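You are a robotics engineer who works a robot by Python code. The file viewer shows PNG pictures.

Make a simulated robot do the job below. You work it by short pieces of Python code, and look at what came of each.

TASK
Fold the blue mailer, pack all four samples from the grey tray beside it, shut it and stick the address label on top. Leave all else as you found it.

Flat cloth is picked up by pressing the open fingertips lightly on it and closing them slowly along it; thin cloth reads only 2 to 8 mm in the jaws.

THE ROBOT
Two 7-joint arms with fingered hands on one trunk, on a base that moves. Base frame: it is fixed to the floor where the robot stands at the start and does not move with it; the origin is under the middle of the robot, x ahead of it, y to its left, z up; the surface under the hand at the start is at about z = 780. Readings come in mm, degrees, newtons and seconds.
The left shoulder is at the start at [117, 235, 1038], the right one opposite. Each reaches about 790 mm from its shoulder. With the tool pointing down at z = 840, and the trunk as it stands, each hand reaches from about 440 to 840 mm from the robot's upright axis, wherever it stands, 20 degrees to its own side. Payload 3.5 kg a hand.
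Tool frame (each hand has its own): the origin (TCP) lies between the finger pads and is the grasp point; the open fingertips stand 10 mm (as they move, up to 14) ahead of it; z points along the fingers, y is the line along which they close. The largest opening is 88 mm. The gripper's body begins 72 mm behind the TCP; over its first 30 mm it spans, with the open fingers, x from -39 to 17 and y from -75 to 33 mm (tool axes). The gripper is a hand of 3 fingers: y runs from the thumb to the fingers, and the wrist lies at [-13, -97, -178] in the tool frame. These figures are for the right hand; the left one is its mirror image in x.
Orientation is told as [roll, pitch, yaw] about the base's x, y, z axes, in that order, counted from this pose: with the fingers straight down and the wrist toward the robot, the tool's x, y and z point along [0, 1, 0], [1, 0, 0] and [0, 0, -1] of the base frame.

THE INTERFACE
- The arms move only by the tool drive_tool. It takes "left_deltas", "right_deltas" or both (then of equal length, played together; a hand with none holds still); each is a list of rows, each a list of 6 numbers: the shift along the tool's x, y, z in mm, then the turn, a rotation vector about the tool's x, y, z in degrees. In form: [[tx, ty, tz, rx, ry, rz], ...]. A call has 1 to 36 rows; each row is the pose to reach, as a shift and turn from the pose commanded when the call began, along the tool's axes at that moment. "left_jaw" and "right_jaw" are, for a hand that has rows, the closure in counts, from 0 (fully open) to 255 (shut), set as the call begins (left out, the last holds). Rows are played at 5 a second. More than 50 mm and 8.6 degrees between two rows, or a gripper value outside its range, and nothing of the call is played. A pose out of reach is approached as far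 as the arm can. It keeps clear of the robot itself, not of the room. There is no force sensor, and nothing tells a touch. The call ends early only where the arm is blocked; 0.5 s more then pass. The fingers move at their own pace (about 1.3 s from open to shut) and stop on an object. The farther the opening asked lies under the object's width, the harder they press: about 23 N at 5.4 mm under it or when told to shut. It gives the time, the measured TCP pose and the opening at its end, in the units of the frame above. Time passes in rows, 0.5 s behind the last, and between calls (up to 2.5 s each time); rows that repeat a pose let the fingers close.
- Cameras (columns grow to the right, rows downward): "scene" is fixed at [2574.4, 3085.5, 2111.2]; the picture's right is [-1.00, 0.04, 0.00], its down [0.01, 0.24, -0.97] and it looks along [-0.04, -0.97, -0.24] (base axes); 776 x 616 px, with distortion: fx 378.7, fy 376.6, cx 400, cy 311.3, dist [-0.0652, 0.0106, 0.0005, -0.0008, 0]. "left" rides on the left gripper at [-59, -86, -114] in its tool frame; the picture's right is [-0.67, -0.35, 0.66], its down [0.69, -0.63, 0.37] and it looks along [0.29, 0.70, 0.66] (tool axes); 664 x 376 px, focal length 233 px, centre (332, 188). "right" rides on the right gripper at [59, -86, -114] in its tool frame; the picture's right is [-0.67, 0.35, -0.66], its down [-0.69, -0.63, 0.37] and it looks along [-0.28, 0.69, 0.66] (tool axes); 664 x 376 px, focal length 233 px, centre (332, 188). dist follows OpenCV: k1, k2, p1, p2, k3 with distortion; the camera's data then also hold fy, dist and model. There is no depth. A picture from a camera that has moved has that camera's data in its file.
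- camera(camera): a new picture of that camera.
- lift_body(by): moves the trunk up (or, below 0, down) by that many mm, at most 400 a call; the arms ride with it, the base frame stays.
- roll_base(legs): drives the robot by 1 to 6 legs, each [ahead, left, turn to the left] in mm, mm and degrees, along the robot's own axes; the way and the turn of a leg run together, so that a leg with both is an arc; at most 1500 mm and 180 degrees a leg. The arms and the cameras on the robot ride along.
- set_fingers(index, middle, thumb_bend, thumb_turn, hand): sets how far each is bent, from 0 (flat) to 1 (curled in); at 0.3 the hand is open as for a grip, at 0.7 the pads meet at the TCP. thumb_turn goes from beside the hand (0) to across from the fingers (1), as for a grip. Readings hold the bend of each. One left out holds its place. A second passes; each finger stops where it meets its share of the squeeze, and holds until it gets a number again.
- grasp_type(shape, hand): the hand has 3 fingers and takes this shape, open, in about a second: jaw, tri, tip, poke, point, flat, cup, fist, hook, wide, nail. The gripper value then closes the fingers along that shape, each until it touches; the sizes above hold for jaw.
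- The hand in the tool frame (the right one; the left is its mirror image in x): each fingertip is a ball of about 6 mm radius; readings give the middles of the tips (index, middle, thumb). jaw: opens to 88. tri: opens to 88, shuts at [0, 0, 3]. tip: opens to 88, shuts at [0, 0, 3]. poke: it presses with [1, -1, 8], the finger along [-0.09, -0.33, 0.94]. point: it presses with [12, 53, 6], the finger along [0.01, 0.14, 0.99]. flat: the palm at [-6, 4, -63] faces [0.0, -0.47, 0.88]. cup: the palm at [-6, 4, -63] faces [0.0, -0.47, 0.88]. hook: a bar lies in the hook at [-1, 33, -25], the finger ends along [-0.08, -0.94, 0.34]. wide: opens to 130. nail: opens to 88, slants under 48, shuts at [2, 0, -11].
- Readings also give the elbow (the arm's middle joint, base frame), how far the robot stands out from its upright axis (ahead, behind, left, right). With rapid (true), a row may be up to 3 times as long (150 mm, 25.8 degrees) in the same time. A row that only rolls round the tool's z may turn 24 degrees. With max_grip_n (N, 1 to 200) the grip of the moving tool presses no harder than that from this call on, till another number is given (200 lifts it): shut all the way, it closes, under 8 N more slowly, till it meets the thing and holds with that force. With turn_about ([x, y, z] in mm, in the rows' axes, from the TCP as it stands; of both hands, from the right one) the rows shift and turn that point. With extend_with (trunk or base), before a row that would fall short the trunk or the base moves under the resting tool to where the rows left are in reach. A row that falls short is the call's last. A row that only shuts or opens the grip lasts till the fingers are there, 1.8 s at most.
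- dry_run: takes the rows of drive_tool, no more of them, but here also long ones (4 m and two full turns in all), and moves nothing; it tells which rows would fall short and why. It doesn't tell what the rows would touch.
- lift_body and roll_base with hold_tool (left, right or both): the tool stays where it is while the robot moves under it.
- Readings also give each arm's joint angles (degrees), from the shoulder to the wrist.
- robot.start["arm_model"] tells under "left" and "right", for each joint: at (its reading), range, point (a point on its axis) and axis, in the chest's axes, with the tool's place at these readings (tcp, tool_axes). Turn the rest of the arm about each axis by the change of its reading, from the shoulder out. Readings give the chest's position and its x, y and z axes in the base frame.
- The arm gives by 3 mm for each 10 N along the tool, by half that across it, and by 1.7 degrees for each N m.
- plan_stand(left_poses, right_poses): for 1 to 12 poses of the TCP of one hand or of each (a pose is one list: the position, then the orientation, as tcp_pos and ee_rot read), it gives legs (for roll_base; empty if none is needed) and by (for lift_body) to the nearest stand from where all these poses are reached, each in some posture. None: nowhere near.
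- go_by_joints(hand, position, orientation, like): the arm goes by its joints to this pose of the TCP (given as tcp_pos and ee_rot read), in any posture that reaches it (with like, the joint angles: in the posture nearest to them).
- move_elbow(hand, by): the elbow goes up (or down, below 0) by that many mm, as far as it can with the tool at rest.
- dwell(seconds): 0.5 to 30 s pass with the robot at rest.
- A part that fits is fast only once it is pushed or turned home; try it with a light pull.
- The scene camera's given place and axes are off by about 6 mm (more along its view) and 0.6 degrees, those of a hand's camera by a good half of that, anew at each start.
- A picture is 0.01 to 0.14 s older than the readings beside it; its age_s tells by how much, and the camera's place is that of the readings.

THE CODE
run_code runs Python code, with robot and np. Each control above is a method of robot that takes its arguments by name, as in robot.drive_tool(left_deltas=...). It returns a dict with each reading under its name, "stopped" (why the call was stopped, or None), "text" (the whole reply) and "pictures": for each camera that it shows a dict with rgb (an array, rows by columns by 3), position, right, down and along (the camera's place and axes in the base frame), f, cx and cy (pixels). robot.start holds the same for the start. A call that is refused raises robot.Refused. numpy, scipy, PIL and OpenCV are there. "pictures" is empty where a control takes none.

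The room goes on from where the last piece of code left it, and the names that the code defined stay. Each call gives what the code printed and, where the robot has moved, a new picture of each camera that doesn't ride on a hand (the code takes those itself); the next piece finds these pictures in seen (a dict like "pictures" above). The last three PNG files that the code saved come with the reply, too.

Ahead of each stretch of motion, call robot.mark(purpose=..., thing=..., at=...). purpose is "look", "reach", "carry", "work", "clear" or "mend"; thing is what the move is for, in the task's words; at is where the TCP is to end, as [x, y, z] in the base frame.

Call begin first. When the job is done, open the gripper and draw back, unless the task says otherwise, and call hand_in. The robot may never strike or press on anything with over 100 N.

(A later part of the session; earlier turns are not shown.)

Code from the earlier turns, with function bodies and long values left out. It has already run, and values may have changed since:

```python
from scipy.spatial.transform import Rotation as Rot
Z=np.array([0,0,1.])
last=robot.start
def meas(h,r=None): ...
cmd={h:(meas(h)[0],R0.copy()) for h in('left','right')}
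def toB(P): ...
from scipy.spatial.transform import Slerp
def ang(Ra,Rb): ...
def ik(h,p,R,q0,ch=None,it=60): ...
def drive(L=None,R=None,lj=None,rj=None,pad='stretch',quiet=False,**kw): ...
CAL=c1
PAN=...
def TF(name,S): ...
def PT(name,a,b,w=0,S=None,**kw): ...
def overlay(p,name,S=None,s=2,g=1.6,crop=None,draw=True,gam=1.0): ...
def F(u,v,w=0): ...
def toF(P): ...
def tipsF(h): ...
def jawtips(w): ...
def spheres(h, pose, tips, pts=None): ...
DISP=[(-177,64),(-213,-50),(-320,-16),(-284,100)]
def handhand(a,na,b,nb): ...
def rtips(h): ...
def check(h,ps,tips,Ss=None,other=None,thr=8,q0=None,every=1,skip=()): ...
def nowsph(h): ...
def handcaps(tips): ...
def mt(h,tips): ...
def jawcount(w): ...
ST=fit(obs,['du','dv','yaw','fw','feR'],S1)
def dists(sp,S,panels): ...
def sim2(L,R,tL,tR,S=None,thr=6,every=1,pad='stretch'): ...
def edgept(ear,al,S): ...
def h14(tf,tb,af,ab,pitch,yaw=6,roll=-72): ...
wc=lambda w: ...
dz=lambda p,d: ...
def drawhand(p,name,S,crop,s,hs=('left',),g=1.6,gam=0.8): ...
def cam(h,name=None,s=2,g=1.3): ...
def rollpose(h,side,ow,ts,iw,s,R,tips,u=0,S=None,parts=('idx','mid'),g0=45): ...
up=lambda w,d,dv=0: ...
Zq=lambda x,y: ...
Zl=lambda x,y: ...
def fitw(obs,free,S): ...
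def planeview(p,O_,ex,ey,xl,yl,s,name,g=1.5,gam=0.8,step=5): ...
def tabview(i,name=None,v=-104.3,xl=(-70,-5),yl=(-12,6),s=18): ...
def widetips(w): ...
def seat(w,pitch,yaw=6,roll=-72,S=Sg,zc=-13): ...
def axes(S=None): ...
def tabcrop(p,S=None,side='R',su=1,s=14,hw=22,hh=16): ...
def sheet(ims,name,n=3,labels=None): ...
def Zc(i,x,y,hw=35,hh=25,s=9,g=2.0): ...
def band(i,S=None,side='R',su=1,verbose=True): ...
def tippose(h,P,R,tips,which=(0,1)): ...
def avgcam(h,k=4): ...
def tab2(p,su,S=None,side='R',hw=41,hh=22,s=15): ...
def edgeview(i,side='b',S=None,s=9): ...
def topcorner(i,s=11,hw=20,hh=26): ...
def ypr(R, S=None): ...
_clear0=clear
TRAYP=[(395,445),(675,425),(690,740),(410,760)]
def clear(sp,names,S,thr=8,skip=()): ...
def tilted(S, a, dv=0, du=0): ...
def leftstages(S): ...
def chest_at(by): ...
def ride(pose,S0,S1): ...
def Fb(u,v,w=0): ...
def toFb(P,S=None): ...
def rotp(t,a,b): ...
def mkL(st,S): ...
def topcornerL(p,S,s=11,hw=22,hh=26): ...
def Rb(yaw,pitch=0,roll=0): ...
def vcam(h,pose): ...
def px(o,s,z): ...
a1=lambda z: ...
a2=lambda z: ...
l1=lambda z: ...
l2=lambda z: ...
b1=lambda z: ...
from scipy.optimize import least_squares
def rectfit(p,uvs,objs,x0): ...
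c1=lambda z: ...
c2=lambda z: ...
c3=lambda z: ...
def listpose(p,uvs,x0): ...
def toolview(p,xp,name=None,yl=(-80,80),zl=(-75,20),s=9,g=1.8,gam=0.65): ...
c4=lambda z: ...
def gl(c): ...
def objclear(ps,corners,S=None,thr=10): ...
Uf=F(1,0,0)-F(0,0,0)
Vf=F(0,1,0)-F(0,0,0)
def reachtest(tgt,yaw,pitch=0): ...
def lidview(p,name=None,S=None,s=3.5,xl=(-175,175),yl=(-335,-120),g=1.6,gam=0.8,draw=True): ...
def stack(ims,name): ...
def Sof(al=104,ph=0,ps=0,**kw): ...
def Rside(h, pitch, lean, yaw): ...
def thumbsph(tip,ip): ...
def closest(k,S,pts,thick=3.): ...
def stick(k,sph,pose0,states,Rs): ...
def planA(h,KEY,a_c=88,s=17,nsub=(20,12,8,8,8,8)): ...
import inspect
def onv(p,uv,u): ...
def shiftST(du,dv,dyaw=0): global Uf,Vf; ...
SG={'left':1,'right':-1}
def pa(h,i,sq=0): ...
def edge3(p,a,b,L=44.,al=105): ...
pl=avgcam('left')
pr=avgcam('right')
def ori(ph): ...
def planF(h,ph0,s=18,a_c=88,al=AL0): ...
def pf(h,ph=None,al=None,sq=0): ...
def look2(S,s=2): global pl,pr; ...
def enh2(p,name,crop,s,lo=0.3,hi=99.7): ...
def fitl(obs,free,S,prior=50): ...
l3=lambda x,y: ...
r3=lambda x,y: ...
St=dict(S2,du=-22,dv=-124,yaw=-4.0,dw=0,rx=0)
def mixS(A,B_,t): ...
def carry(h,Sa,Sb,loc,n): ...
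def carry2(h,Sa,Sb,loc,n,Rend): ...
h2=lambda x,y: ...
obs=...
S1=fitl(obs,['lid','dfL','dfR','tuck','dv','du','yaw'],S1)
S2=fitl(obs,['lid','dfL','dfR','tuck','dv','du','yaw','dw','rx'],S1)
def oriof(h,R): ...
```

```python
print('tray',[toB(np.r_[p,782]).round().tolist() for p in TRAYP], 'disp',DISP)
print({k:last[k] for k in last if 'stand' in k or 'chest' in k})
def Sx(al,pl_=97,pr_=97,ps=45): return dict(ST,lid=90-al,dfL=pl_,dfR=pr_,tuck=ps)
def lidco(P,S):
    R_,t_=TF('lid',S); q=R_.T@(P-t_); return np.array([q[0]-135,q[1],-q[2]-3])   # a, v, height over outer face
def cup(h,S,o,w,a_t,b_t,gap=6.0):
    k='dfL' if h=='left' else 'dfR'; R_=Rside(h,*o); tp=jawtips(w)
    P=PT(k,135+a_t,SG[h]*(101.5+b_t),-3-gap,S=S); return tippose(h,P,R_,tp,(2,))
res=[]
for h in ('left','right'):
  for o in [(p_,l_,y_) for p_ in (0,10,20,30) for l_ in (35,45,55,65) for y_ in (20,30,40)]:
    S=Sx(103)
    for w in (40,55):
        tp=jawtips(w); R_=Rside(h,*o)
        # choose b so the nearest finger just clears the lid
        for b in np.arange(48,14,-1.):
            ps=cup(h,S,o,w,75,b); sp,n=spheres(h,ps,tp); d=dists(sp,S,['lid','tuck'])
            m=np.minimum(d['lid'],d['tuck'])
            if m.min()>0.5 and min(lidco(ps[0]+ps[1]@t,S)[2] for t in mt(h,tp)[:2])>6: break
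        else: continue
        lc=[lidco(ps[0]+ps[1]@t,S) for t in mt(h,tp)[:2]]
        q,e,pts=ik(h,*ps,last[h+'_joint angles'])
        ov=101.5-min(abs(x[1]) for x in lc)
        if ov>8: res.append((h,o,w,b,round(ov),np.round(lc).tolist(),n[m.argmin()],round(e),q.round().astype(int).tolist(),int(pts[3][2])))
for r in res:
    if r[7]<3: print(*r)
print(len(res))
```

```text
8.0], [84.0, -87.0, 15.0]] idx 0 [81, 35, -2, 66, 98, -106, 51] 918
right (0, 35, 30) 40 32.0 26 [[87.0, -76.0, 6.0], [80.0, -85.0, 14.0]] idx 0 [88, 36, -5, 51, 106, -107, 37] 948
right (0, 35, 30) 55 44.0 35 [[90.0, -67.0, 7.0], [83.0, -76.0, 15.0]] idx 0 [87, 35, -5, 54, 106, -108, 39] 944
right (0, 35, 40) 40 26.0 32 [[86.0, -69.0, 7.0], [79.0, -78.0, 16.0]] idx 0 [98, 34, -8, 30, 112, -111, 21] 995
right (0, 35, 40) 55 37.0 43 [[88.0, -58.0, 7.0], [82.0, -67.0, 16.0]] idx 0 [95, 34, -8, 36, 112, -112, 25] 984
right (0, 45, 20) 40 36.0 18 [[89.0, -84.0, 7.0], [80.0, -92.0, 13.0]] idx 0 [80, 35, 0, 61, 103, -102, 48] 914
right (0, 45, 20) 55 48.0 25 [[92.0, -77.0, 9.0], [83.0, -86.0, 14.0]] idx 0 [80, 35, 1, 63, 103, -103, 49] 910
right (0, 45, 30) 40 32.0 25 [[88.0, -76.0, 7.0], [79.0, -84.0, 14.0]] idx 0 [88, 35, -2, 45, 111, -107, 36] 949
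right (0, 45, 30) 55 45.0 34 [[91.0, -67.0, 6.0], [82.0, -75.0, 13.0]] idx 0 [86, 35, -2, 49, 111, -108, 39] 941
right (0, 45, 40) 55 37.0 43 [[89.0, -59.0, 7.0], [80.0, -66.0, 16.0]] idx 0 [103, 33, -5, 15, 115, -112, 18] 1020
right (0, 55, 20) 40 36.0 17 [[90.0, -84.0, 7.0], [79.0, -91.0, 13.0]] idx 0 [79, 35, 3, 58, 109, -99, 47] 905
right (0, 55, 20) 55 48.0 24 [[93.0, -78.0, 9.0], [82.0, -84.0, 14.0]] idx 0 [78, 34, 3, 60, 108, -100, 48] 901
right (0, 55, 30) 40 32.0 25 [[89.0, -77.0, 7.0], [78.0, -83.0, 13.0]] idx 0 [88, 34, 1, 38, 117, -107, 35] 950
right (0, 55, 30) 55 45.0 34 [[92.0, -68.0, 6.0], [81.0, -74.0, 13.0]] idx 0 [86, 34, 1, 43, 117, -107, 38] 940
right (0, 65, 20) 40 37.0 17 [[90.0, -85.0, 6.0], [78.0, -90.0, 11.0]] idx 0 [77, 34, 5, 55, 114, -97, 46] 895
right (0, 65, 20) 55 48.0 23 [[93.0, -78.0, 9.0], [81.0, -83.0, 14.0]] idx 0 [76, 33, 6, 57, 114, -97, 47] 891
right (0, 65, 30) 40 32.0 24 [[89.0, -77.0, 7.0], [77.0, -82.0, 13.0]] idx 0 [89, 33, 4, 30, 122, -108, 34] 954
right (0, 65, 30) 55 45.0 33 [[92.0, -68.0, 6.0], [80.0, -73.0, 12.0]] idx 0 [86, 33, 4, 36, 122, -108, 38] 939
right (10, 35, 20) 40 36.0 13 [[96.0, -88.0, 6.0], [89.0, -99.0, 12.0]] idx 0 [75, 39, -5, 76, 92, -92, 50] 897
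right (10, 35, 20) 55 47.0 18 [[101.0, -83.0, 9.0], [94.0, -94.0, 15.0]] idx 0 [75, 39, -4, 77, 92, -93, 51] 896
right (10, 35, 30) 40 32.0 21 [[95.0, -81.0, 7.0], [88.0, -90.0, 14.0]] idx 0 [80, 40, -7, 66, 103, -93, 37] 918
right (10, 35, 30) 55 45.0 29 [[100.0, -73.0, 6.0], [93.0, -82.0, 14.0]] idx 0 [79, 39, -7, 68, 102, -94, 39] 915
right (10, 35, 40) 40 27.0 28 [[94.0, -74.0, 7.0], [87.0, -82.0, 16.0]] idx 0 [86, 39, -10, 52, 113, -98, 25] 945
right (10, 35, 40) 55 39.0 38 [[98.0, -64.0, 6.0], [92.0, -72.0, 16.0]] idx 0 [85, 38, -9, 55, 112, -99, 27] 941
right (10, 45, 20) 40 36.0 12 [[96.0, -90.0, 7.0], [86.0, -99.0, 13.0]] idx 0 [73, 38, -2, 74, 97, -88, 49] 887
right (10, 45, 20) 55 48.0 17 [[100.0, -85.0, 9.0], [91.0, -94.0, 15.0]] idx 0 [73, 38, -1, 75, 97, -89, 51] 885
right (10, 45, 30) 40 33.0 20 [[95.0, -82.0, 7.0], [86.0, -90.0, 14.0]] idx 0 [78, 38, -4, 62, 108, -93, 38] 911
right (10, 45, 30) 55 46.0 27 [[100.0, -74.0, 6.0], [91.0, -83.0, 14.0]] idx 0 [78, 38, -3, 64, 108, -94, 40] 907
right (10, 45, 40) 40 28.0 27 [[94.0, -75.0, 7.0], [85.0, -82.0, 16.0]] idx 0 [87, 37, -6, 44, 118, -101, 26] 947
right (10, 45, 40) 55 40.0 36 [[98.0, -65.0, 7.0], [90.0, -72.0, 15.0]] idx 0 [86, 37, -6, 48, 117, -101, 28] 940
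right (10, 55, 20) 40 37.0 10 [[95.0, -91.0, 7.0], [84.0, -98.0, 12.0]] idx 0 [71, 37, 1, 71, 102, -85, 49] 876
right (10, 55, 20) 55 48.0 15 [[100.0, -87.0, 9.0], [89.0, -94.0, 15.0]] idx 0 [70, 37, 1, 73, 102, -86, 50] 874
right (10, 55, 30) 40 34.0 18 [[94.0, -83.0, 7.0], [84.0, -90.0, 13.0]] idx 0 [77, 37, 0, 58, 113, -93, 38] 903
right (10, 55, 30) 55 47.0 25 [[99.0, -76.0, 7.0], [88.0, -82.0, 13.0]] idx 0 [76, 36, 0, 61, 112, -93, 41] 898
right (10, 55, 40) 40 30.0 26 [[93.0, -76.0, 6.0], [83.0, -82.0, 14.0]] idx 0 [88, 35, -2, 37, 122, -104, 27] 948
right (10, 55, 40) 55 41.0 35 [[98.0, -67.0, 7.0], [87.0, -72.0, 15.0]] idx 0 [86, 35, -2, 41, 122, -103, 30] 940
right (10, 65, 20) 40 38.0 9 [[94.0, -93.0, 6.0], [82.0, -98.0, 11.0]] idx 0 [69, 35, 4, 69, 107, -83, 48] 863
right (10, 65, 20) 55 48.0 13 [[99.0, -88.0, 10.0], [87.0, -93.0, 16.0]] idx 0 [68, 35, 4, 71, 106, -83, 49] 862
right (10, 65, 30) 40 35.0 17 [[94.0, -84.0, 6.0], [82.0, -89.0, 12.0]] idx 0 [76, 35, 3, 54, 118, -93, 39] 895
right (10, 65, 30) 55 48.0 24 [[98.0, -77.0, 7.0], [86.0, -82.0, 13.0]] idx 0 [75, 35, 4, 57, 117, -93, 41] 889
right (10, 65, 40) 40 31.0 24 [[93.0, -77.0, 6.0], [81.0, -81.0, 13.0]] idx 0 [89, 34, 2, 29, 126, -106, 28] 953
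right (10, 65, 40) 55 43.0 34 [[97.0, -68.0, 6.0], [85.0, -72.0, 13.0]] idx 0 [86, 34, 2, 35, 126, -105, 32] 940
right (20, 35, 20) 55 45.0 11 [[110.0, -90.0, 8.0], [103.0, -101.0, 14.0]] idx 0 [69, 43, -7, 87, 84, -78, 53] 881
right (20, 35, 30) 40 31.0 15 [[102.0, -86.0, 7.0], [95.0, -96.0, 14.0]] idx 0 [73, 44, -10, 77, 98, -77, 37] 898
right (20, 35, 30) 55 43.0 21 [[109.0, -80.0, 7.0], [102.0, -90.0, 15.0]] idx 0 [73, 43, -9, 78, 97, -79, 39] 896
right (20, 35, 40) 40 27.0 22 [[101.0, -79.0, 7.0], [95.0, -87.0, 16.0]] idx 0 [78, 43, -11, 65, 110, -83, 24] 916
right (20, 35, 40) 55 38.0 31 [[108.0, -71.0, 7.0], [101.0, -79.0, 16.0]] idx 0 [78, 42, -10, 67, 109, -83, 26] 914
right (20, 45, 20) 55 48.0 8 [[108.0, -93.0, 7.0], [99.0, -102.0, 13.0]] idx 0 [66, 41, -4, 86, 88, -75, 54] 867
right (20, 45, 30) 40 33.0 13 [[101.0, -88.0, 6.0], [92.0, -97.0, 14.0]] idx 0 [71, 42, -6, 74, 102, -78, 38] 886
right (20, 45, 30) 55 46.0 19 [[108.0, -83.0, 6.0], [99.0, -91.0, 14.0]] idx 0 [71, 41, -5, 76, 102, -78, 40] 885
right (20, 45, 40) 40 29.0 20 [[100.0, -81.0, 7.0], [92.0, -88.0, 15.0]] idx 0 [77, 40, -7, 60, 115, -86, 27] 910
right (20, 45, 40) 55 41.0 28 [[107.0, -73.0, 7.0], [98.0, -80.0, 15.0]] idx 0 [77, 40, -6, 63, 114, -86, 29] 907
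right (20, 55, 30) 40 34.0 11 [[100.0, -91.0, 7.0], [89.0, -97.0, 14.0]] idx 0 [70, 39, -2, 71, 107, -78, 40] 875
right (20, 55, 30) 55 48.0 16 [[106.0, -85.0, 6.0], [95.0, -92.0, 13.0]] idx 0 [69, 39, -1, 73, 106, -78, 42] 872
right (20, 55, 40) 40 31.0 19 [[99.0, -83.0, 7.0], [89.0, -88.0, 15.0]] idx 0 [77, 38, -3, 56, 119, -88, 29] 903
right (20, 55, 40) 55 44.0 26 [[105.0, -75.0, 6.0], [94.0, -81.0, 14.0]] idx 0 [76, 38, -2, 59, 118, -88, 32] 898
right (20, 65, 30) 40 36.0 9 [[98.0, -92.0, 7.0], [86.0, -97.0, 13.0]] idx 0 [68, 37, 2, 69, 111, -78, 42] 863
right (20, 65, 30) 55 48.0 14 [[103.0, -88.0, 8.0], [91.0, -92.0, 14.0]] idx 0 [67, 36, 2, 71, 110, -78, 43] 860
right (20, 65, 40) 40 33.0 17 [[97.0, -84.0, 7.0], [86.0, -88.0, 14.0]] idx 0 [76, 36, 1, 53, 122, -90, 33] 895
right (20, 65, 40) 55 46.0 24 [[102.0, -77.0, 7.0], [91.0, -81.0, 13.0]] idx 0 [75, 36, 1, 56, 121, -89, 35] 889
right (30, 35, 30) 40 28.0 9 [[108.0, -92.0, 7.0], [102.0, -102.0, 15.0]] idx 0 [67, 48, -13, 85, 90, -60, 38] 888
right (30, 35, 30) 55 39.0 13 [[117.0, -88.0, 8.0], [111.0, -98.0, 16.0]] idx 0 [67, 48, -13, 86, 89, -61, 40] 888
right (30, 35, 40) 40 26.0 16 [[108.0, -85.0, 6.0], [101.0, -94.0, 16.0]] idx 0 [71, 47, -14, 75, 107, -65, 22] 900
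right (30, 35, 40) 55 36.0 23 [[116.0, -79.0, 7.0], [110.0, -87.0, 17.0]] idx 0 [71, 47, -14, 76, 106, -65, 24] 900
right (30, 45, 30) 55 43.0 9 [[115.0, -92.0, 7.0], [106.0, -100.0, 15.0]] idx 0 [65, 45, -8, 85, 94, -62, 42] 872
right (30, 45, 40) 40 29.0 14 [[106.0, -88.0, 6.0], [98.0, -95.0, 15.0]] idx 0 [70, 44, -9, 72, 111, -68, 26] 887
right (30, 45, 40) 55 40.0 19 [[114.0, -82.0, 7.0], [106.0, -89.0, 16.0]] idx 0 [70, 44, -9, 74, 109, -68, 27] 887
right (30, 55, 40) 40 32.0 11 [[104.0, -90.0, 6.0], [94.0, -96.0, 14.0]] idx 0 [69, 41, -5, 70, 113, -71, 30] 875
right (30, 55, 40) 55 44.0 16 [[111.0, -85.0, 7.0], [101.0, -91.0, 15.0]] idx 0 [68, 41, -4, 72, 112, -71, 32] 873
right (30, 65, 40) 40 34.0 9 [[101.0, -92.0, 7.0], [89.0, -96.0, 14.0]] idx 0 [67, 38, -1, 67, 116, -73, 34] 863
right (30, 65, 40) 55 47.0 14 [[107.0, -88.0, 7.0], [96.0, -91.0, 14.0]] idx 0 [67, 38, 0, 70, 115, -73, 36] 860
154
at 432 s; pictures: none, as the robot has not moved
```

```python
def partsph(h,tips,parts,rtip=6.5,step=1.0):
    M=np.array([-1,1,1.]) if h=='left' else np.ones(3); out=[]
    for n,a,b,r in handcaps(tips):
        if n in parts and r<9:
            for x in np.linspace(b,a,max(2,int(np.linalg.norm(b-a)/step)+1)): out.append(np.r_[x*M,rtip if r<7 else r-0.5])
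    return np.array(out)
print([(n,a.round(),b.round()) for n,a,b,r in handcaps(jawtips(80)) if n in('idx','mid')])
WC=46
def planL(h,phs,os_,b0=46,a0=72,al=103,w=WC):
    k='dfL' if h=='left' else 'dfR'; sts=[dict(ST,lid=90-al,**{k:p_}) for p_ in phs]; Rs=[Rside(h,*o) for o in os_]
    ps0=cup(h,sts[0],os_[0],w,a0,b0); sph=np.array([np.r_[mt(h,jawtips(w))[2],6.3]])
    ps,info=stick(k,sph,ps0,sts,Rs); return ps,sts,info
phs=np.linspace(2,106,27)
for oa,ob in (((20,30,10),(18,35,30)),((15,35,15),(18,35,30)),((18,35,30),(18,35,30)),((22,25,20),(18,35,30))):
    os_=[np.array(oa)+(np.array(ob)-np.array(oa))*min(1,(p_-2)/85) for p_ in phs]
    ps,sts,info=planL('left',phs,os_)
    print(oa,ob,info[-1][1]); check('left',ps,jawtips(WC),Ss=sts,thr=7,every=6)
```

```text
[('idx', array([ 10.,  24., -66.]), array([  7.,  45., -29.])), ('idx', array([  7.,  45., -29.]), array([ 5., 45.,  2.])), ('mid', array([-12.,  26., -68.]), array([-10.,  48., -29.])), ('mid', array([-10.,  48., -29.]), array([-9., 46.,  3.]))]
(20, 30, 10) (18, 35, 30) [206.8 133.7  -2.5]
0 [87, 43, -39, 71, 75, -57, 59]  ez 951 {'thb-dfL': -7.1} 
6 [86, 44, -37, 73, 83, -57, 52]  ez 949 {'thb-dfL': -8.9} 
12 [86, 43, -36, 72, 91, -59, 45]  ez 947 {'thb-dfL': -1.8} 
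18 [87, 41, -35, 69, 99, -61, 38]  ez 947 {'idx-lid': 6.4, 'thb-dfL': 0.3, 'idx-dfL': 6.6} 
24 [88, 38, -34, 65, 102, -63, 34]  ez 948 {'idx-lid': 1.6, 'idx-tuck': 2.6, 'thb-dfL': 0.3} 
26 [89, 38, -34, 65, 102, -63, 34]  ez 949 {'idx-lid': 2.1, 'idx-tuck': 1.2, 'thb-dfL': 0.3} 
(15, 35, 15) (18, 35, 30) [207.3 134.6  -2.5]
0 [90, 41, -38, 60, 95, -58, 42]  ez 961 {'thb-dfL': -6.0} 
6 [89, 42, -37, 65, 97, -60, 41]  ez 957 {'thb-dfL': -8.1} 
12 [88, 42, -37, 67, 100, -61, 39]  ez 954 {'thb-dfL': -0.5} 
18 [88, 41, -36, 67, 102, -62, 36]  ez 952 {'idx-lid': 5.7, 'thb-dfL': 0.3, 'idx-dfL': 6.1} 
24 [89, 39, -36, 66, 103, -62, 34]  ez 952 {'idx-lid': 1.2, 'idx-tuck': 1.9, 'thb-dfL': 0.3} 
26 [89, 39, -36, 65, 103, -62, 34]  ez 952 {'idx-lid': 1.6, 'idx-tuck': 0.4, 'thb-dfL': 0.3} 
(18, 35, 30) (18, 35, 30) [207.  136.1  -2.5]
0 [94, 37, -37, 46, 115, -64, 16]  ez 972 {'thb-dfL': -7.4} 
6 [91, 41, -38, 56, 113, -62, 22]  ez 966 {'thb-dfL': -5.8} 
12 [90, 43, -40, 62, 111, -60, 27]  ez 963 {'thb-dfL': 0.3} 
18 [90, 43, -41, 66, 108, -59, 31]  ez 963 {'idx-lid': 3.6, 'thb-dfL': 0.3, 'idx-dfL': 4.5} 
24 [91, 42, -42, 66, 106, -58, 33]  ez 964 {'idx-lid': -0.1, 'idx-tuck': 0.6, 'thb-dfL': 0.3, 'idx-dfL': 6.3} 
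26 [91, 41, -42, 66, 106, -57, 33]  ez 964 {'idx-lid': 0.4, 'idx-tuck': -1.0, 'palm-tuck': 6.8, 'thb-dfL': 0.3} 
(22, 25, 20) (18, 35, 30) [206.2 134.6  -2.5]
0 [90, 43, -42, 67, 86, -53, 41]  ez 964 {'thb-dfL': -6.7} 
6 [89, 45, -41, 69, 92, -55, 39]  ez 961 {'thb-dfL': -9.3} 
12 [88, 44, -40, 70, 97, -57, 38]  ez 959 {'thb-dfL': -1.2} 
18 [89, 43, -39, 68, 102, -59, 35]  ez 957 {'idx-lid': 5.0, 'thb-dfL': 0.3, 'idx-dfL': 5.5} 
24 [90, 40, -39, 66, 105, -60, 33]  ez 957 {'idx-lid': 0.5, 'idx-tuck': 1.7, 'thb-dfL': 0.3, 'idx-dfL': 6.5} 
26 [90, 40, -39, 65, 104, -59, 34]  ez 957 {'idx-lid': 1.0, 'idx-tuck': 0.2, 'thb-dfL': 0.3}
at 432 s; pictures: none, as the robot has not moved
```

```python
def planL(h,phs,os_,b0=46,a0=72,al=103,w=WC,base=None):
    k='dfL' if h=='left' else 'dfR'; sts=[dict(base or ST,lid=90-al,**{k:p_}) for p_ in phs]; Rs=[Rside(h,*o) for o in os_]
    ps0=cup(h,sts[0],os_[0],w,a0,b0,gap=22); sph=partsph(h,jawtips(w),('thb',),6.3)
    n_=-TF(k,sts[0])[0][:,2]; p_=ps0[0].copy()
    for _ in range(60):
        g=closest(k,sts[0],np.c_[p_+sph[:,:3]@Rs[0].T,sph[:,3]])[0]; p_-=0.7*g*n_
    ps,info=stick(k,sph,(p_,Rs[0]),sts,Rs); return ps,sts,info
for oa,ob,b0 in (((15,35,20),(16,35,30),44),((10,35,20),(14,35,30),42),((15,30,20),(14,32,30),42)):
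    os_=[np.array(oa)+(np.array(ob)-np.array(oa))*min(1,(p_-2)/85) for p_ in phs]
    ps,sts,info=planL('left',phs,os_,b0=b0,a0=68)
    print(oa,ob,[(i[0],(i[1][:2]-[135,101.5]).round().tolist()) for i in info[::5]],info[0][2]); check('left',ps,jawtips(WC),Ss=sts,thr=7,every=6)
    print([lidco(ps[-3][0]+ps[-3][1]@t,sts[-3]).round().tolist() for t in mt('left',jawtips(WC))])
# right: tuck
WT=80
def planT(pss,os_,v0=15,over=13,al=103,base=None):
    h='right'; sts=[dict(base or ST,lid=90-al,tuck=p_) for p_ in pss]; Rs=[Rside(h,*o) for o in os_]
    sph=partsph(h,jawtips(WT),('idx','mid'),6.8); tp=np.array(jawtips(WT)); E=PT('tuck',322,v0,-1,S=sts[0])
    c=(tp[0]+tp[1])/2-[0,0,over]; p_=E-Rs[0]@c+9*Rs[0][:,1]
    ps,info=stick('tuck',sph,(p_,Rs[0]),sts,Rs); return ps,sts,info,sph
pss=np.linspace(16,112,25)
for o in ((55,0,15),(55,-6,15),(55,6,15),(55,12,15),(45,6,15)):
    ps,sts,info,sph=planT(pss,[o]*25); W_=np.c_[ps[0][0]+sph[:,:3]@ps[0][1].T,sph[:,3]]; m=sph[:,0]>0
    print(o,'gaps',round(closest('tuck',sts[0],W_[m])[0],1),round(closest('tuck',sts[0],W_[~m])[0],1),[(i[0],i[1][0].round(),i[2].tolist()) for i in info[::8]])
    check('right',ps,jawtips(WT),Ss=sts,thr=10,every=12)
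```

```text
(15, 35, 20) (16, 35, 30) [(0, [77.0, 55.0]), (0, [77.0, 52.0]), (0, [77.0, 49.0]), (31, [68.0, 30.0]), (31, [68.0, 28.0]), (31, [68.0, 26.0])] [ 0.97  0.03 -0.22]
0 [94, 37, -39, 48, 105, -60, 27]  ez 970 {'thb-dfL': -0.0} 
6 [91, 40, -39, 56, 105, -60, 31]  ez 964 {'thb-dfL': -0.0} 
12 [90, 41, -39, 61, 105, -61, 33]  ez 961 {'thb-dfL': 0.3} 
18 [91, 40, -39, 61, 107, -62, 31]  ez 960 {'thb-dfL': 0.3} 
24 [91, 38, -39, 60, 108, -62, 30]  ez 961 {'idx-lid': 6.7, 'thb-dfL': 0.3} 
26 [92, 38, -39, 60, 107, -62, 30]  ez 961 {'idx-lid': 6.1, 'thb-dfL': 0.3} 
[[95.0, 82.0, 17.0], [88.0, 91.0, 25.0], [68.0, 106.0, -29.0]]
(10, 35, 20) (14, 35, 30) [(0, [78.0, 54.0]), (0, [78.0, 50.0]), (0, [78.0, 47.0]), (31, [68.0, 29.0]), (31, [68.0, 27.0]), (31, [69.0, 24.0])] [ 0.97  0.03 -0.22]
0 [98, 33, -37, 38, 109, -67, 24]  ez 985 {'thb-dfL': -0.0} 
6 [94, 37, -38, 50, 109, -67, 29]  ez 973 {'thb-dfL': 0.0} 
12 [92, 38, -38, 56, 108, -66, 31]  ez 967 {'thb-dfL': 0.3} 
18 [92, 38, -37, 57, 109, -66, 30]  ez 965 {'thb-dfL': 0.3} 
24 [92, 37, -37, 57, 109, -66, 29]  ez 964 {'thb-dfL': 0.3} 
26 [93, 36, -38, 57, 109, -66, 29]  ez 965 {'thb-dfL': 0.3} 
[[94.0, 81.0, 18.0], [87.0, 90.0, 26.0], [69.0, 106.0, -28.0]]
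(15, 30, 20) (14, 32, 30) [(0, [77.0, 52.0]), (0, [77.0, 49.0]), (0, [77.0, 46.0]), (31, [68.0, 28.0]), (31, [68.0, 25.0]), (31, [68.0, 23.0])] [ 0.97  0.03 -0.22]
0 [95, 37, -40, 50, 100, -60, 29]  ez 975 {'thb-dfL': -0.0} 
6 [93, 40, -40, 57, 102, -62, 31]  ez 970 {'thb-dfL': -0.0} 
12 [92, 40, -40, 60, 104, -63, 33]  ez 968 {'thb-dfL': 0.0} 
18 [93, 39, -39, 59, 106, -65, 30]  ez 968 {'thb-dfL': 0.3} 
24 [93, 37, -39, 58, 107, -65, 29]  ez 969 {'thb-dfL': 0.3} 
26 [94, 37, -40, 57, 107, -65, 29]  ez 969 {'palm-tuck': 6.4, 'thb-dfL': 0.3} 
[[93.0, 80.0, 19.0], [87.0, 90.0, 27.0], [68.0, 106.0, -26.0]]
(55, 0, 15) gaps -0.0 3.9 [(53, np.float64(322.0), [0.6, -0.0, 0.8]), (53, np.float64(322.0), [0.6, 0.0, 0.8]), (44, np.float64(311.0), [0.39, 0.0, 0.92]), (121, np.float64(303.0), [-0.16, -0.0, 0.99])]
0 [83, 43, -44, 100, 16, -68, 85]  ez 925 {'idx-tuck': 0.4, 'mid-tuck': 4.2} 
12 [77, 43, -43, 111, 15, -76, 88]  ez 902 {'idx-tuck': 0.8, 'mid-tuck': 4.3} 
24 [73, 42, -45, 113, 9, -75, 91]  ez 879 {'idx-tuck': 1.5, 'mid-tuck': 0.8} 
(55, -6, 15) gaps 0.0 5.0 [(54, np.float64(322.0), [0.51, -0.0, 0.86]), (54, np.float64(322.0), [0.51, 0.0, 0.86]), (44, np.float64(311.0), [0.39, 0.0, 0.92]), (44, np.float64(307.0), [-0.16, -0.0, 0.99])]
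0 [84, 44, -46, 100, 17, -67, 81]  ez 935 {'idx-tuck': 0.5, 'mid-tuck': 5.4} 
12 [79, 45, -45, 111, 16, -76, 84]  ez 912 {'idx-tuck': 0.8, 'mid-tuck': 5.6} 
24 [74, 44, -47, 113, 10, -76, 87]  ez 889 {'idx-tuck': 0.8, 'mid-tuck': 1.6} 
(55, 6, 15) gaps 0.0 2.7 [(53, np.float64(322.0), [0.57, 0.0, 0.82]), (53, np.float64(322.0), [0.57, 0.0, 0.82]), (44, np.float64(312.0), [0.39, 0.0, 0.92]), (121, np.float64(303.0), [-0.16, -0.0, 0.99])]
0 [81, 41, -42, 100, 15, -68, 89]  ez 916 {'idx-tuck': 0.4, 'mid-tuck': 3.0} 
12 [76, 41, -41, 111, 14, -76, 92]  ez 891 {'idx-tuck': 0.8, 'mid-tuck': 3.0} 
24 [71, 41, -43, 113, 9, -75, 94]  ez 870 {'idx-tuck': 2.9, 'mid-tuck': 0.8} 
(55, 12, 15) gaps 0.0 1.4 [(52, np.float64(322.0), [0.64, -0.0, 0.77]), (52, np.float64(322.0), [0.64, -0.0, 0.77]), (121, np.float64(306.0), [0.39, 0.0, 0.92]), (121, np.float64(303.0), [-0.16, -0.0, 0.99])]
0 [80, 39, -40, 100, 15, -68, 93]  ez 907 {'idx-tuck': 0.3, 'mid-tuck': 1.9} 
12 [74, 39, -39, 111, 14, -76, 96]  ez 881 {'idx-tuck': 0.8, 'mid-tuck': 1.8} 
24 [70, 39, -41, 112, 8, -75, 98]  ez 861 {'idx-tuck': 4.4, 'mid-tuck': 0.8} 
(45, 6, 15) gaps -0.0 3.4 [(53, np.float64(322.0), [0.73, 0.0, 0.69]), (53, np.float64(322.0), [0.73, 0.0, 0.69]), (44, np.float64(310.0), [0.39, 0.0, 0.92]), (121, np.float64(301.0), [-0.16, -0.0, 0.99])]
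0 [83, 39, -36, 99, 33, -76, 79]  ez 922 {'idx-tuck': 0.6, 'mid-tuck': 3.9} 
12 [78, 39, -35, 110, 32, -84, 84]  ez 899 {'idx-tuck': 0.8, 'mid-tuck': 2.5} 
24 [73, 39, -37, 113, 27, -83, 86]  ez 878 {'idx-tuck': 3.1, 'mid-tuck': 0.8}
at 432 s; pictures: none, as the robot has not moved
```

```python
os_=[np.array((15,35,20))+(np.array((16,35,30))-np.array((15,35,20)))*min(1,(p_-2)/85) for p_ in phs]
PLf=planL('left',phs,os_,b0=44,a0=66)
OT=(62,15,15); PTk=planT(pss,[OT]*25,v0=10)
check('right',PTk[0],jawtips(WT),Ss=PTk[1],thr=10,every=12)
nL=-TF('dfL',ST)[0][:,2]
hovL=(PLf[0][0][0]+9*nL,PLf[0][0][1]); hovR=(PTk[0][0][0]+15*Z,PTk[0][0][1])
print('L',toF(cmd['left'][0]),toF(hovL[0]),'R',toF(cmd['right'][0]),toF(hovR[0]))
def slerpR(Ra,Rb_,t): return Slerp([0,1],Rot.from_matrix([Ra,Rb_]))(t).as_matrix()
def spline(h,wps,n,Rend=None):
    from scipy.interpolate import CubicSpline
    P=np.array([cmd[h][0]]+[w for w in wps]); d=np.r_[0,np.cumsum(np.linalg.norm(np.diff(P,axis=0),axis=1))]; cs=CubicSpline(d/d[-1],P,bc_type='natural')
    ts=np.linspace(0,1,n+1)[1:]; te=ts*0.6+0.4*(1-(1-ts)**2)
    return [(cs(e),slerpR(cmd[h][1],Rend if Rend is not None else cmd[h][1],t)) for t,e in zip(ts,te)]
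Rs_=spline('right',[F(38,-98,215),F(55,-50,248),hovR[0]],8,hovR[1])
Ls=spline('left',[(cmd['left'][0]+hovL[0])/2+4*Vf+2*Uf,hovL[0]],8,hovL[1])
print(ang(cmd['right'][1],hovR[1]),ang(cmd['left'][1],hovL[1]))
sim2(Ls,Rs_,lambda i:jawtips(max(WC,70-12*i)),jawtips(WT),S=dict(ST),thr=14)
print('--fold'); 
for i in (0,8,16,26):
    a=spheres('left',PLf[0][i],jawtips(WC),ik('left',*PLf[0][i],last['left_joint angles'])[2]); b=spheres('right',PTk[0][2],jawtips(WT),ik('right',*PTk[0][2],last['right_joint angles'])[2]); print(i,handhand(*a,*b))
print(wc(WC),jawcount(WT))
```

```text
0 [78, 39, -42, 100, 2, -66, 103]  ez 896 {'idx-tuck': 0.2, 'mid-tuck': 0.6} 
12 [72, 39, -42, 110, 1, -73, 104]  ez 870 {'idx-tuck': 0.8, 'mid-tuck': 1.0} 
24 [68, 38, -44, 111, -5, -72, 107]  ez 850 {'idx-tuck': 4.9, 'mid-tuck': 0.8} 
L [145.3 162.9 169.2] [136.9 142.2 133.8] R [ 57.6 -98.9 174.4] [ 80.4  19.  229.6]
43.311853707149744 35.49886155516527
0 L {'thb-dfL': 0.6}  R {}  (129.9, 'cam', 'cam')
1 L {'thb-dfL': 3.6}  R {}  (144.3, 'cam', 'cam')
2 L {'thb-dfL': 6.8}  R {}  (142.9, 'cam', 'cam')
3 L {'thb-dfL': 7.0}  R {}  (136.2, 'cam', 'cam')
4 L {'thb-dfL': 7.2}  R {}  (131.1, 'cam', 'cam')
5 L {'thb-dfL': 8.1}  R {}  (129.5, 'cam', 'cam')
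6 L {'thb-dfL': 8.9}  R {}  (132.1, 'cam', 'cam')
7 L {'thb-dfL': 9.0}  R {'idx-tuck': 13.2, 'mid-tuck': 12.9}  (134.1, 'thb', 'thb')
--fold
0 (126.8, 'thb', 'thb')
8 (108.8, 'thb', 'thb')
16 (84.7, 'idx', 'thb')
26 (67.4, 'idx', 'thb')
165 23
at 432 s; pictures: none, as the robot has not moved
```

```python
Ls=spline('left',[cmd['left'][0]*0.7+hovL[0]*0.3+8*Vf+6*Uf,hovL[0]],8,hovL[1])
sim2(Ls[:3],Rs_[:3],jawtips(58),jawtips(WT),S=dict(ST),thr=14)
prA=pr; plA=pl
robot.mark(purpose='reach',thing='tuck and left dust flap of the blue mailer',at=[float(x) for x in hovR[0]])
drive(L=Ls,R=Rs_,lj=wc(WC),rj=jawcount(WT))
look2(dict(ST))
```

```text
0 L {'thb-dfL': 7.9}  R {}  (134.8, 'cam', 'cam')
1 L {'thb-dfL': 11.1}  R {}  (151.7, 'cam', 'cam')
2 L {'thb-dfL': 12.0}  R {}  (150.5, 'cam', 'cam')
{"left joints allow a turn about the tool's z of": [20.0, -60.0], "right joints allow a turn about the tool's z of": [100.0, -320.0]}
t 435.2
left B [108.1  16.6 131.1] err(B) [ 0.9 -3.3 -2.7] aerr [ 0.2  0.1 -0.1] w 45.6 tips [[135.6, 7.3, 138.2], [137.9, 18.9, 129.8], [79.3, 18.9, 123.0]] q [94.0, 33.0, -32.0, 44.0, 101.0, -62.0, 25.0] elb [429.0, 287.0, 966.0]
right B [  59.4 -104.3  230.3] err(B) [-1.4  3.1  0.7] aerr [ 0.2  0.1 -0. ] w 79.8 tips [[83.5, -99.9, 270.1], [90.0, -113.0, 264.7], [36.1, -100.4, 189.6]] q [78.0, 37.0, -38.0, 101.0, 4.0, -67.0, 98.0] elb [400.0, -327.0, 894.0]
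[ -0.2 -30.    2.2] [  0.5 -47.    1.7]
[108.9, 143.4, 123.0] [56.3, 28.0, 189.6]
at 435 s; pictures: scene, l.png, r.png
```

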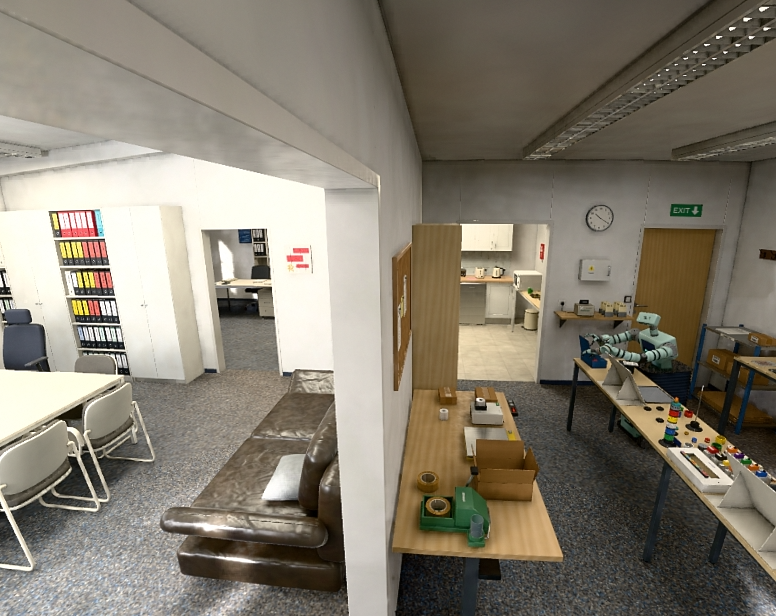

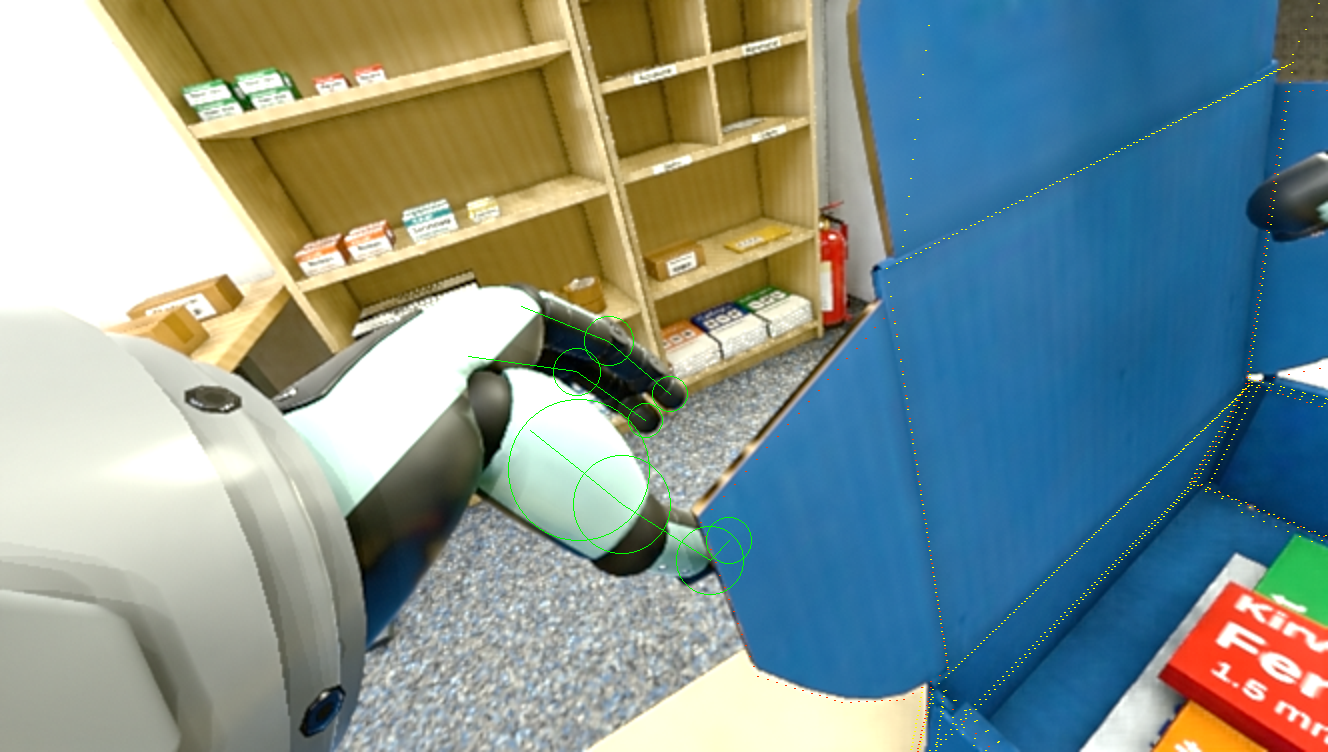

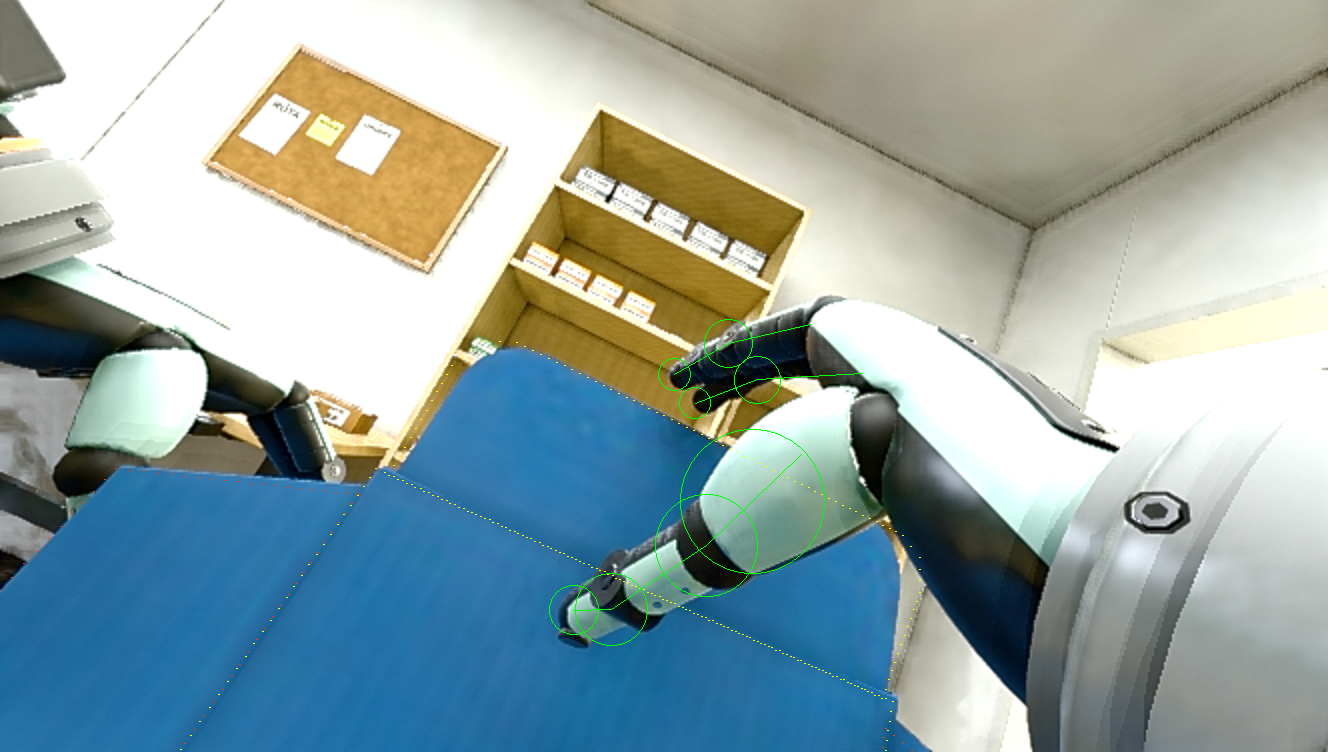

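```python
obs=[(pl,h2(697,515),'dfL',(236,160,0)),(pl,h2(756,668),'dfL',(192,160,0)),(pl,h2(882,268),'lid',(264,101.5,0)),(pl,h2(1272,66),'lid',(264,-101.5,0)),(pl,h2(1252,378),'lid',(136,-103,0)),(pl,h2(930,684),'bw',(135,109,-3)),(pl,h2(1205,487),'floor',(66,-105,0)),
(pl,h2(860,20),'tuck',(264,97,0),(305,97,0)),(pl,h2(893,252),'tuck',(264,97,0),(305,97,0)),(pl,h2(1278,8),'tuck',(264,-97,0),(305,-97,0)),(pl,h2(1325,84),'dfR',(236,-160,0),(255,-101.5,0)),
(pr,h2(120,468),'dfL',(236,160,0)),(pr,h2(378,468),'lid',(264,101.5,0)),(pr,h2(897,701),'lid',(264,-101.5,0)),(pr,h2(570,366),'tuck',(322,80,0),(322,0,0)),(pr,h2(715,438),'tuck',(322,80,0),(322,0,0)),(pr,h2(466,372),'tuck',(264,97,0),(305,97,0)),(pr,h2(899,600),'tuck',(264,-97,0),(305,-97,0))]
S1=fitl(obs,['lid','dfL','dfR','tuck','dv','du','yaw'],ST)
overlay(pl,'l.png',S=S1,crop=(330,0,664,376),s=3);overlay(pr,'r.png',S=S1,crop=(0,150,480,376),s=2.7);None
```

```text
{'lid': -14.9, 'dfL': 0.8, 'dfR': -72.0, 'tuck': 3.5, 'dv': -134.0, 'du': -19.2, 'yaw': 4.7} res [ 0.1 -0.1  0.7  1.5 -1.6  0.4  4.   0.   1.1  2.8  0.1 -0.  -6.6  0.4
 -1.9  0.4 -3.3  5.7  2.2  2.5  0.8  2.2 -4.4  0.2 -6.7 -6.8  1.3  2. ]
at 435 s; pictures: l.png, r.png
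```

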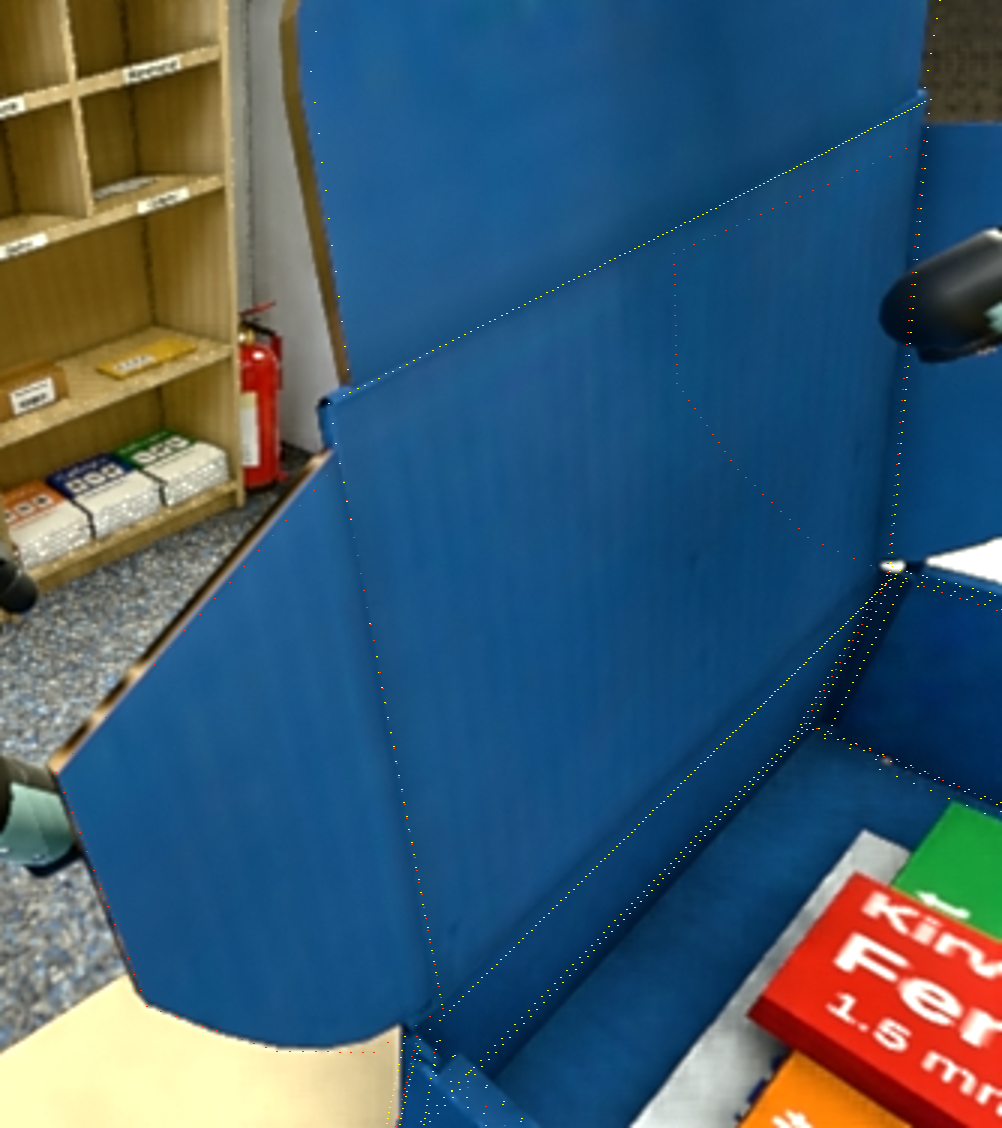

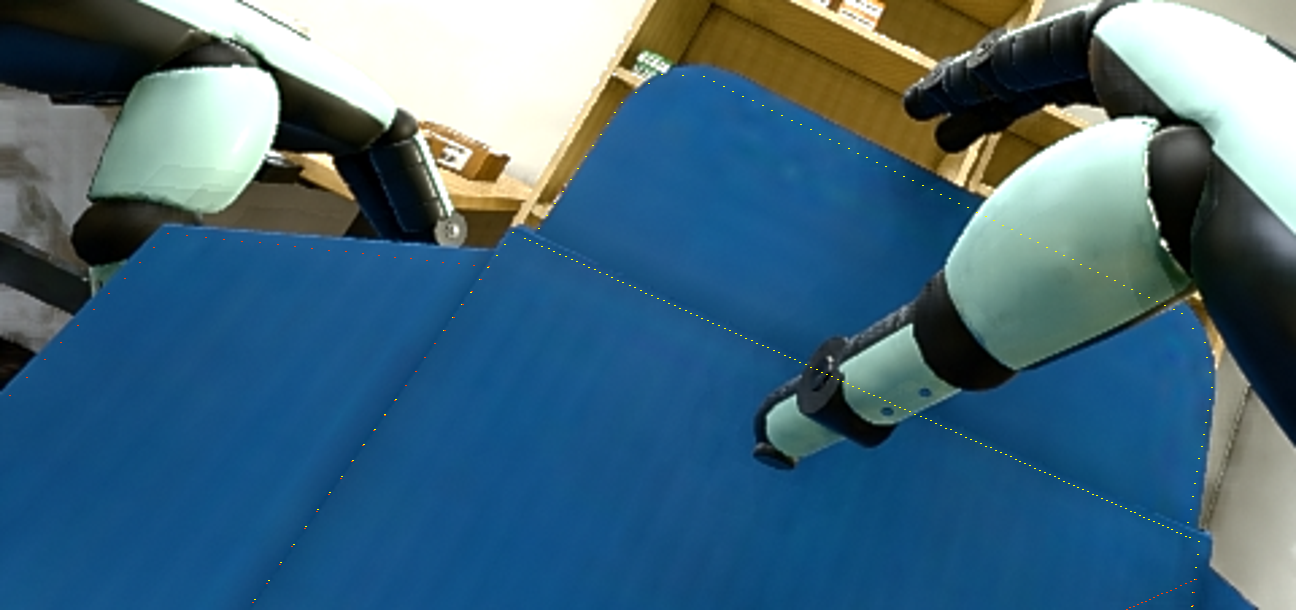

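```python
ST.update(du=-19.2,dv=-134.0,yaw=4.7,lid=-14.9,dfL=0.8,dfR=58,tuck=2); shiftST(0,0)
PAN['tuck']=('lid',(264,0),(0,-1),[(264,96),(306,95),(319,90),(324.5,78),(324.5,-78),(319,-90),(306,-95),(264,-96)])
print(rtips('right').round(1))
TPR=np.array([[5.2,45,2.1],[-8.9,45.8,3],[0,-46.6,1.6]])
sphF=partsph('right',TPR,('idx','mid'),6.8); sphT=partsph('right',TPR,('thb',),6.3)
def W4(ps,sph): return np.c_[ps[0]+sph[:,:3]@ps[1].T,sph[:,3]]
def planT2(states,pitches,over=16,v0=10,lean=15,yaw=15):
    Rs=[Rside('right',p_,lean,yaw) for p_ in pitches]; E=PT('tuck',324.5,v0,-1,S=states[0])
    c=(TPR[0]+TPR[1])/2-[0,0,over]; p_=E-Rs[0]@c+9*Rs[0][:,1]
    ps,info=stick('tuck',sphF,(p_,Rs[0]),states,Rs); return ps,info
n1=8
sts1=[dict(ST,lid=90-a_,tuck=p_) for a_,p_ in zip(np.linspace(104.9,94,n1),np.linspace(2,30,n1))]
for over in (12,18):
    pit=np.full(n1,65.)
    for it in range(12):
        ps,info=planT2(sts1,pit,over); g=np.array([closest('lid',S,W4(p_,sphT))[0] for p_,S in zip(ps,sts1)]); pit=pit+0.45*g
    print(over,pit.round(),g.round(1),[lidco(p_[0]+p_[1]@TPR[2],S).round().tolist() for p_,S in zip(ps[::7],sts1[::7])],[i[2].tolist() for i in info[::7]])
    check('right',ps,TPR,Ss=sts1,thr=12,every=7)
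```

```text
[[  6.7  46.2   2.8]
 [ -8.8  45.8   5. ]
 [  0.5 -47.    1.7]]
12 [68. 72. 77. 81. 86. 90. 94. 98.] [0. 0. 0. 0. 0. 0. 0. 0.] [[105.0, 27.0, -10.0], [105.0, 38.0, -10.0]] [[0.45, -0.0, 0.89], [-0.03, 0.0, 1.0]]
0 [76, 34, -40, 93, -12, -58, 105]  ez 878 {'thb-lid': 0.3, 'idx-tuck': 0.1, 'mid-tuck': -0.2} 
7 [68, 24, -42, 86, -64, -68, 139]  ez 823 {'fore-fw': -1.7, 'wrist-fw': -2.2, 'thb-lid': 0.3, 'idx-tuck': 2.8, 'mid-tuck': -0.0} 
18 [64. 69. 73. 77. 82. 86. 90. 94.] [-0.  0.  0.  0.  0.  0.  0.  0.] [[104.0, 27.0, -10.0], [104.0, 39.0, -10.0]] [[0.5, -0.0, 0.87], [0.02, -0.0, 1.0]]
0 [77, 35, -40, 93, -5, -59, 102]  ez 888 {'thb-lid': 0.3, 'idx-tuck': -0.2, 'mid-tuck': 0.1} 
7 [68, 25, -41, 89, -58, -66, 134]  ez 826 {'fore-fw': 7.9, 'wrist-fw': 7.4, 'thb-lid': 0.3, 'idx-tuck': 2.4, 'mid-tuck': 0.1}
at 435 s; pictures: none, as the robot has not moved
```

```python
n1=7
sts1=[dict(ST,lid=90-a_,tuck=p_) for a_,p_ in zip(np.linspace(104.9,103,n1),np.linspace(2,26,n1))]
for w,over in ((80,22),(80,27),(66,20),(66,26)):
    TPR=np.array(jawtips(w)); sphF=partsph('right',TPR,('idx','mid'),6.8); sphT=partsph('right',TPR,('thb',),6.3)
    pit=np.full(n1,65.)
    for it in range(12):
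        ps,info=planT2(sts1,pit,over); g=np.array([closest('lid',S,W4(p_,sphT))[0] for p_,S in zip(ps,sts1)]); pit=pit+0.45*g
    print(w,over,pit.round(),[lidco(p_[0]+p_[1]@TPR[2],S).round().tolist() for p_,S in zip(ps[::6],sts1[::6])],[(i[0],i[2].tolist()) for i in info[::6]])
    check('right',ps,TPR,Ss=sts1,thr=35,every=6,skip=[(a,b) for a in('thb','idx','mid','palm') for b in('lid','tuck','bw')])
```

```text
80 22 [62. 65. 68. 71. 74. 77. 80.] [[103.0, 27.0, -10.0], [102.0, 35.0, -10.0]] [(61, [0.47, -0.0, 0.88]), (144, [0.26, -0.0, 0.96])]
0 [79, 36, -40, 92, -1, -59, 100]  ez 894 {} 
6 [72, 29, -40, 91, -37, -59, 118]  ez 849 {} 
80 27 [58. 61. 64. 67. 70. 73. 76.] [[103.0, 27.0, -10.0], [102.0, 35.0, -10.0]] [(82, [0.01, -0.0, 1.0]), (82, [-0.28, 0.0, 0.96])]
0 [80, 37, -41, 92, 6, -59, 97]  ez 904 {} 
6 [73, 30, -39, 92, -29, -58, 113]  ez 856 {} 
66 20 [61. 65. 69. 72. 76. 79. 83.] [[115.0, 25.0, -10.0], [113.0, 33.0, -10.0]] [(57, [0.68, 0.0, 0.73]), (141, [0.36, -0.0, 0.93])]
0 [79, 36, -40, 93, 1, -59, 99]  ez 898 {} 
6 [71, 28, -40, 90, -40, -59, 121]  ez 847 {'fore-fw': 32.7, 'wrist-fw': 32.9} 
66 26 [57. 61. 64. 68. 72. 75. 78.] [[113.0, 25.0, -10.0], [110.0, 34.0, -10.0]] [(63, [0.72, 0.0, 0.7]), (147, [0.4, 0.0, 0.92])]
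0 [81, 37, -40, 92, 8, -60, 96]  ez 907 {} 
6 [72, 29, -39, 91, -33, -58, 116]  ez 852 {}
at 435 s; pictures: none, as the robot has not moved
```

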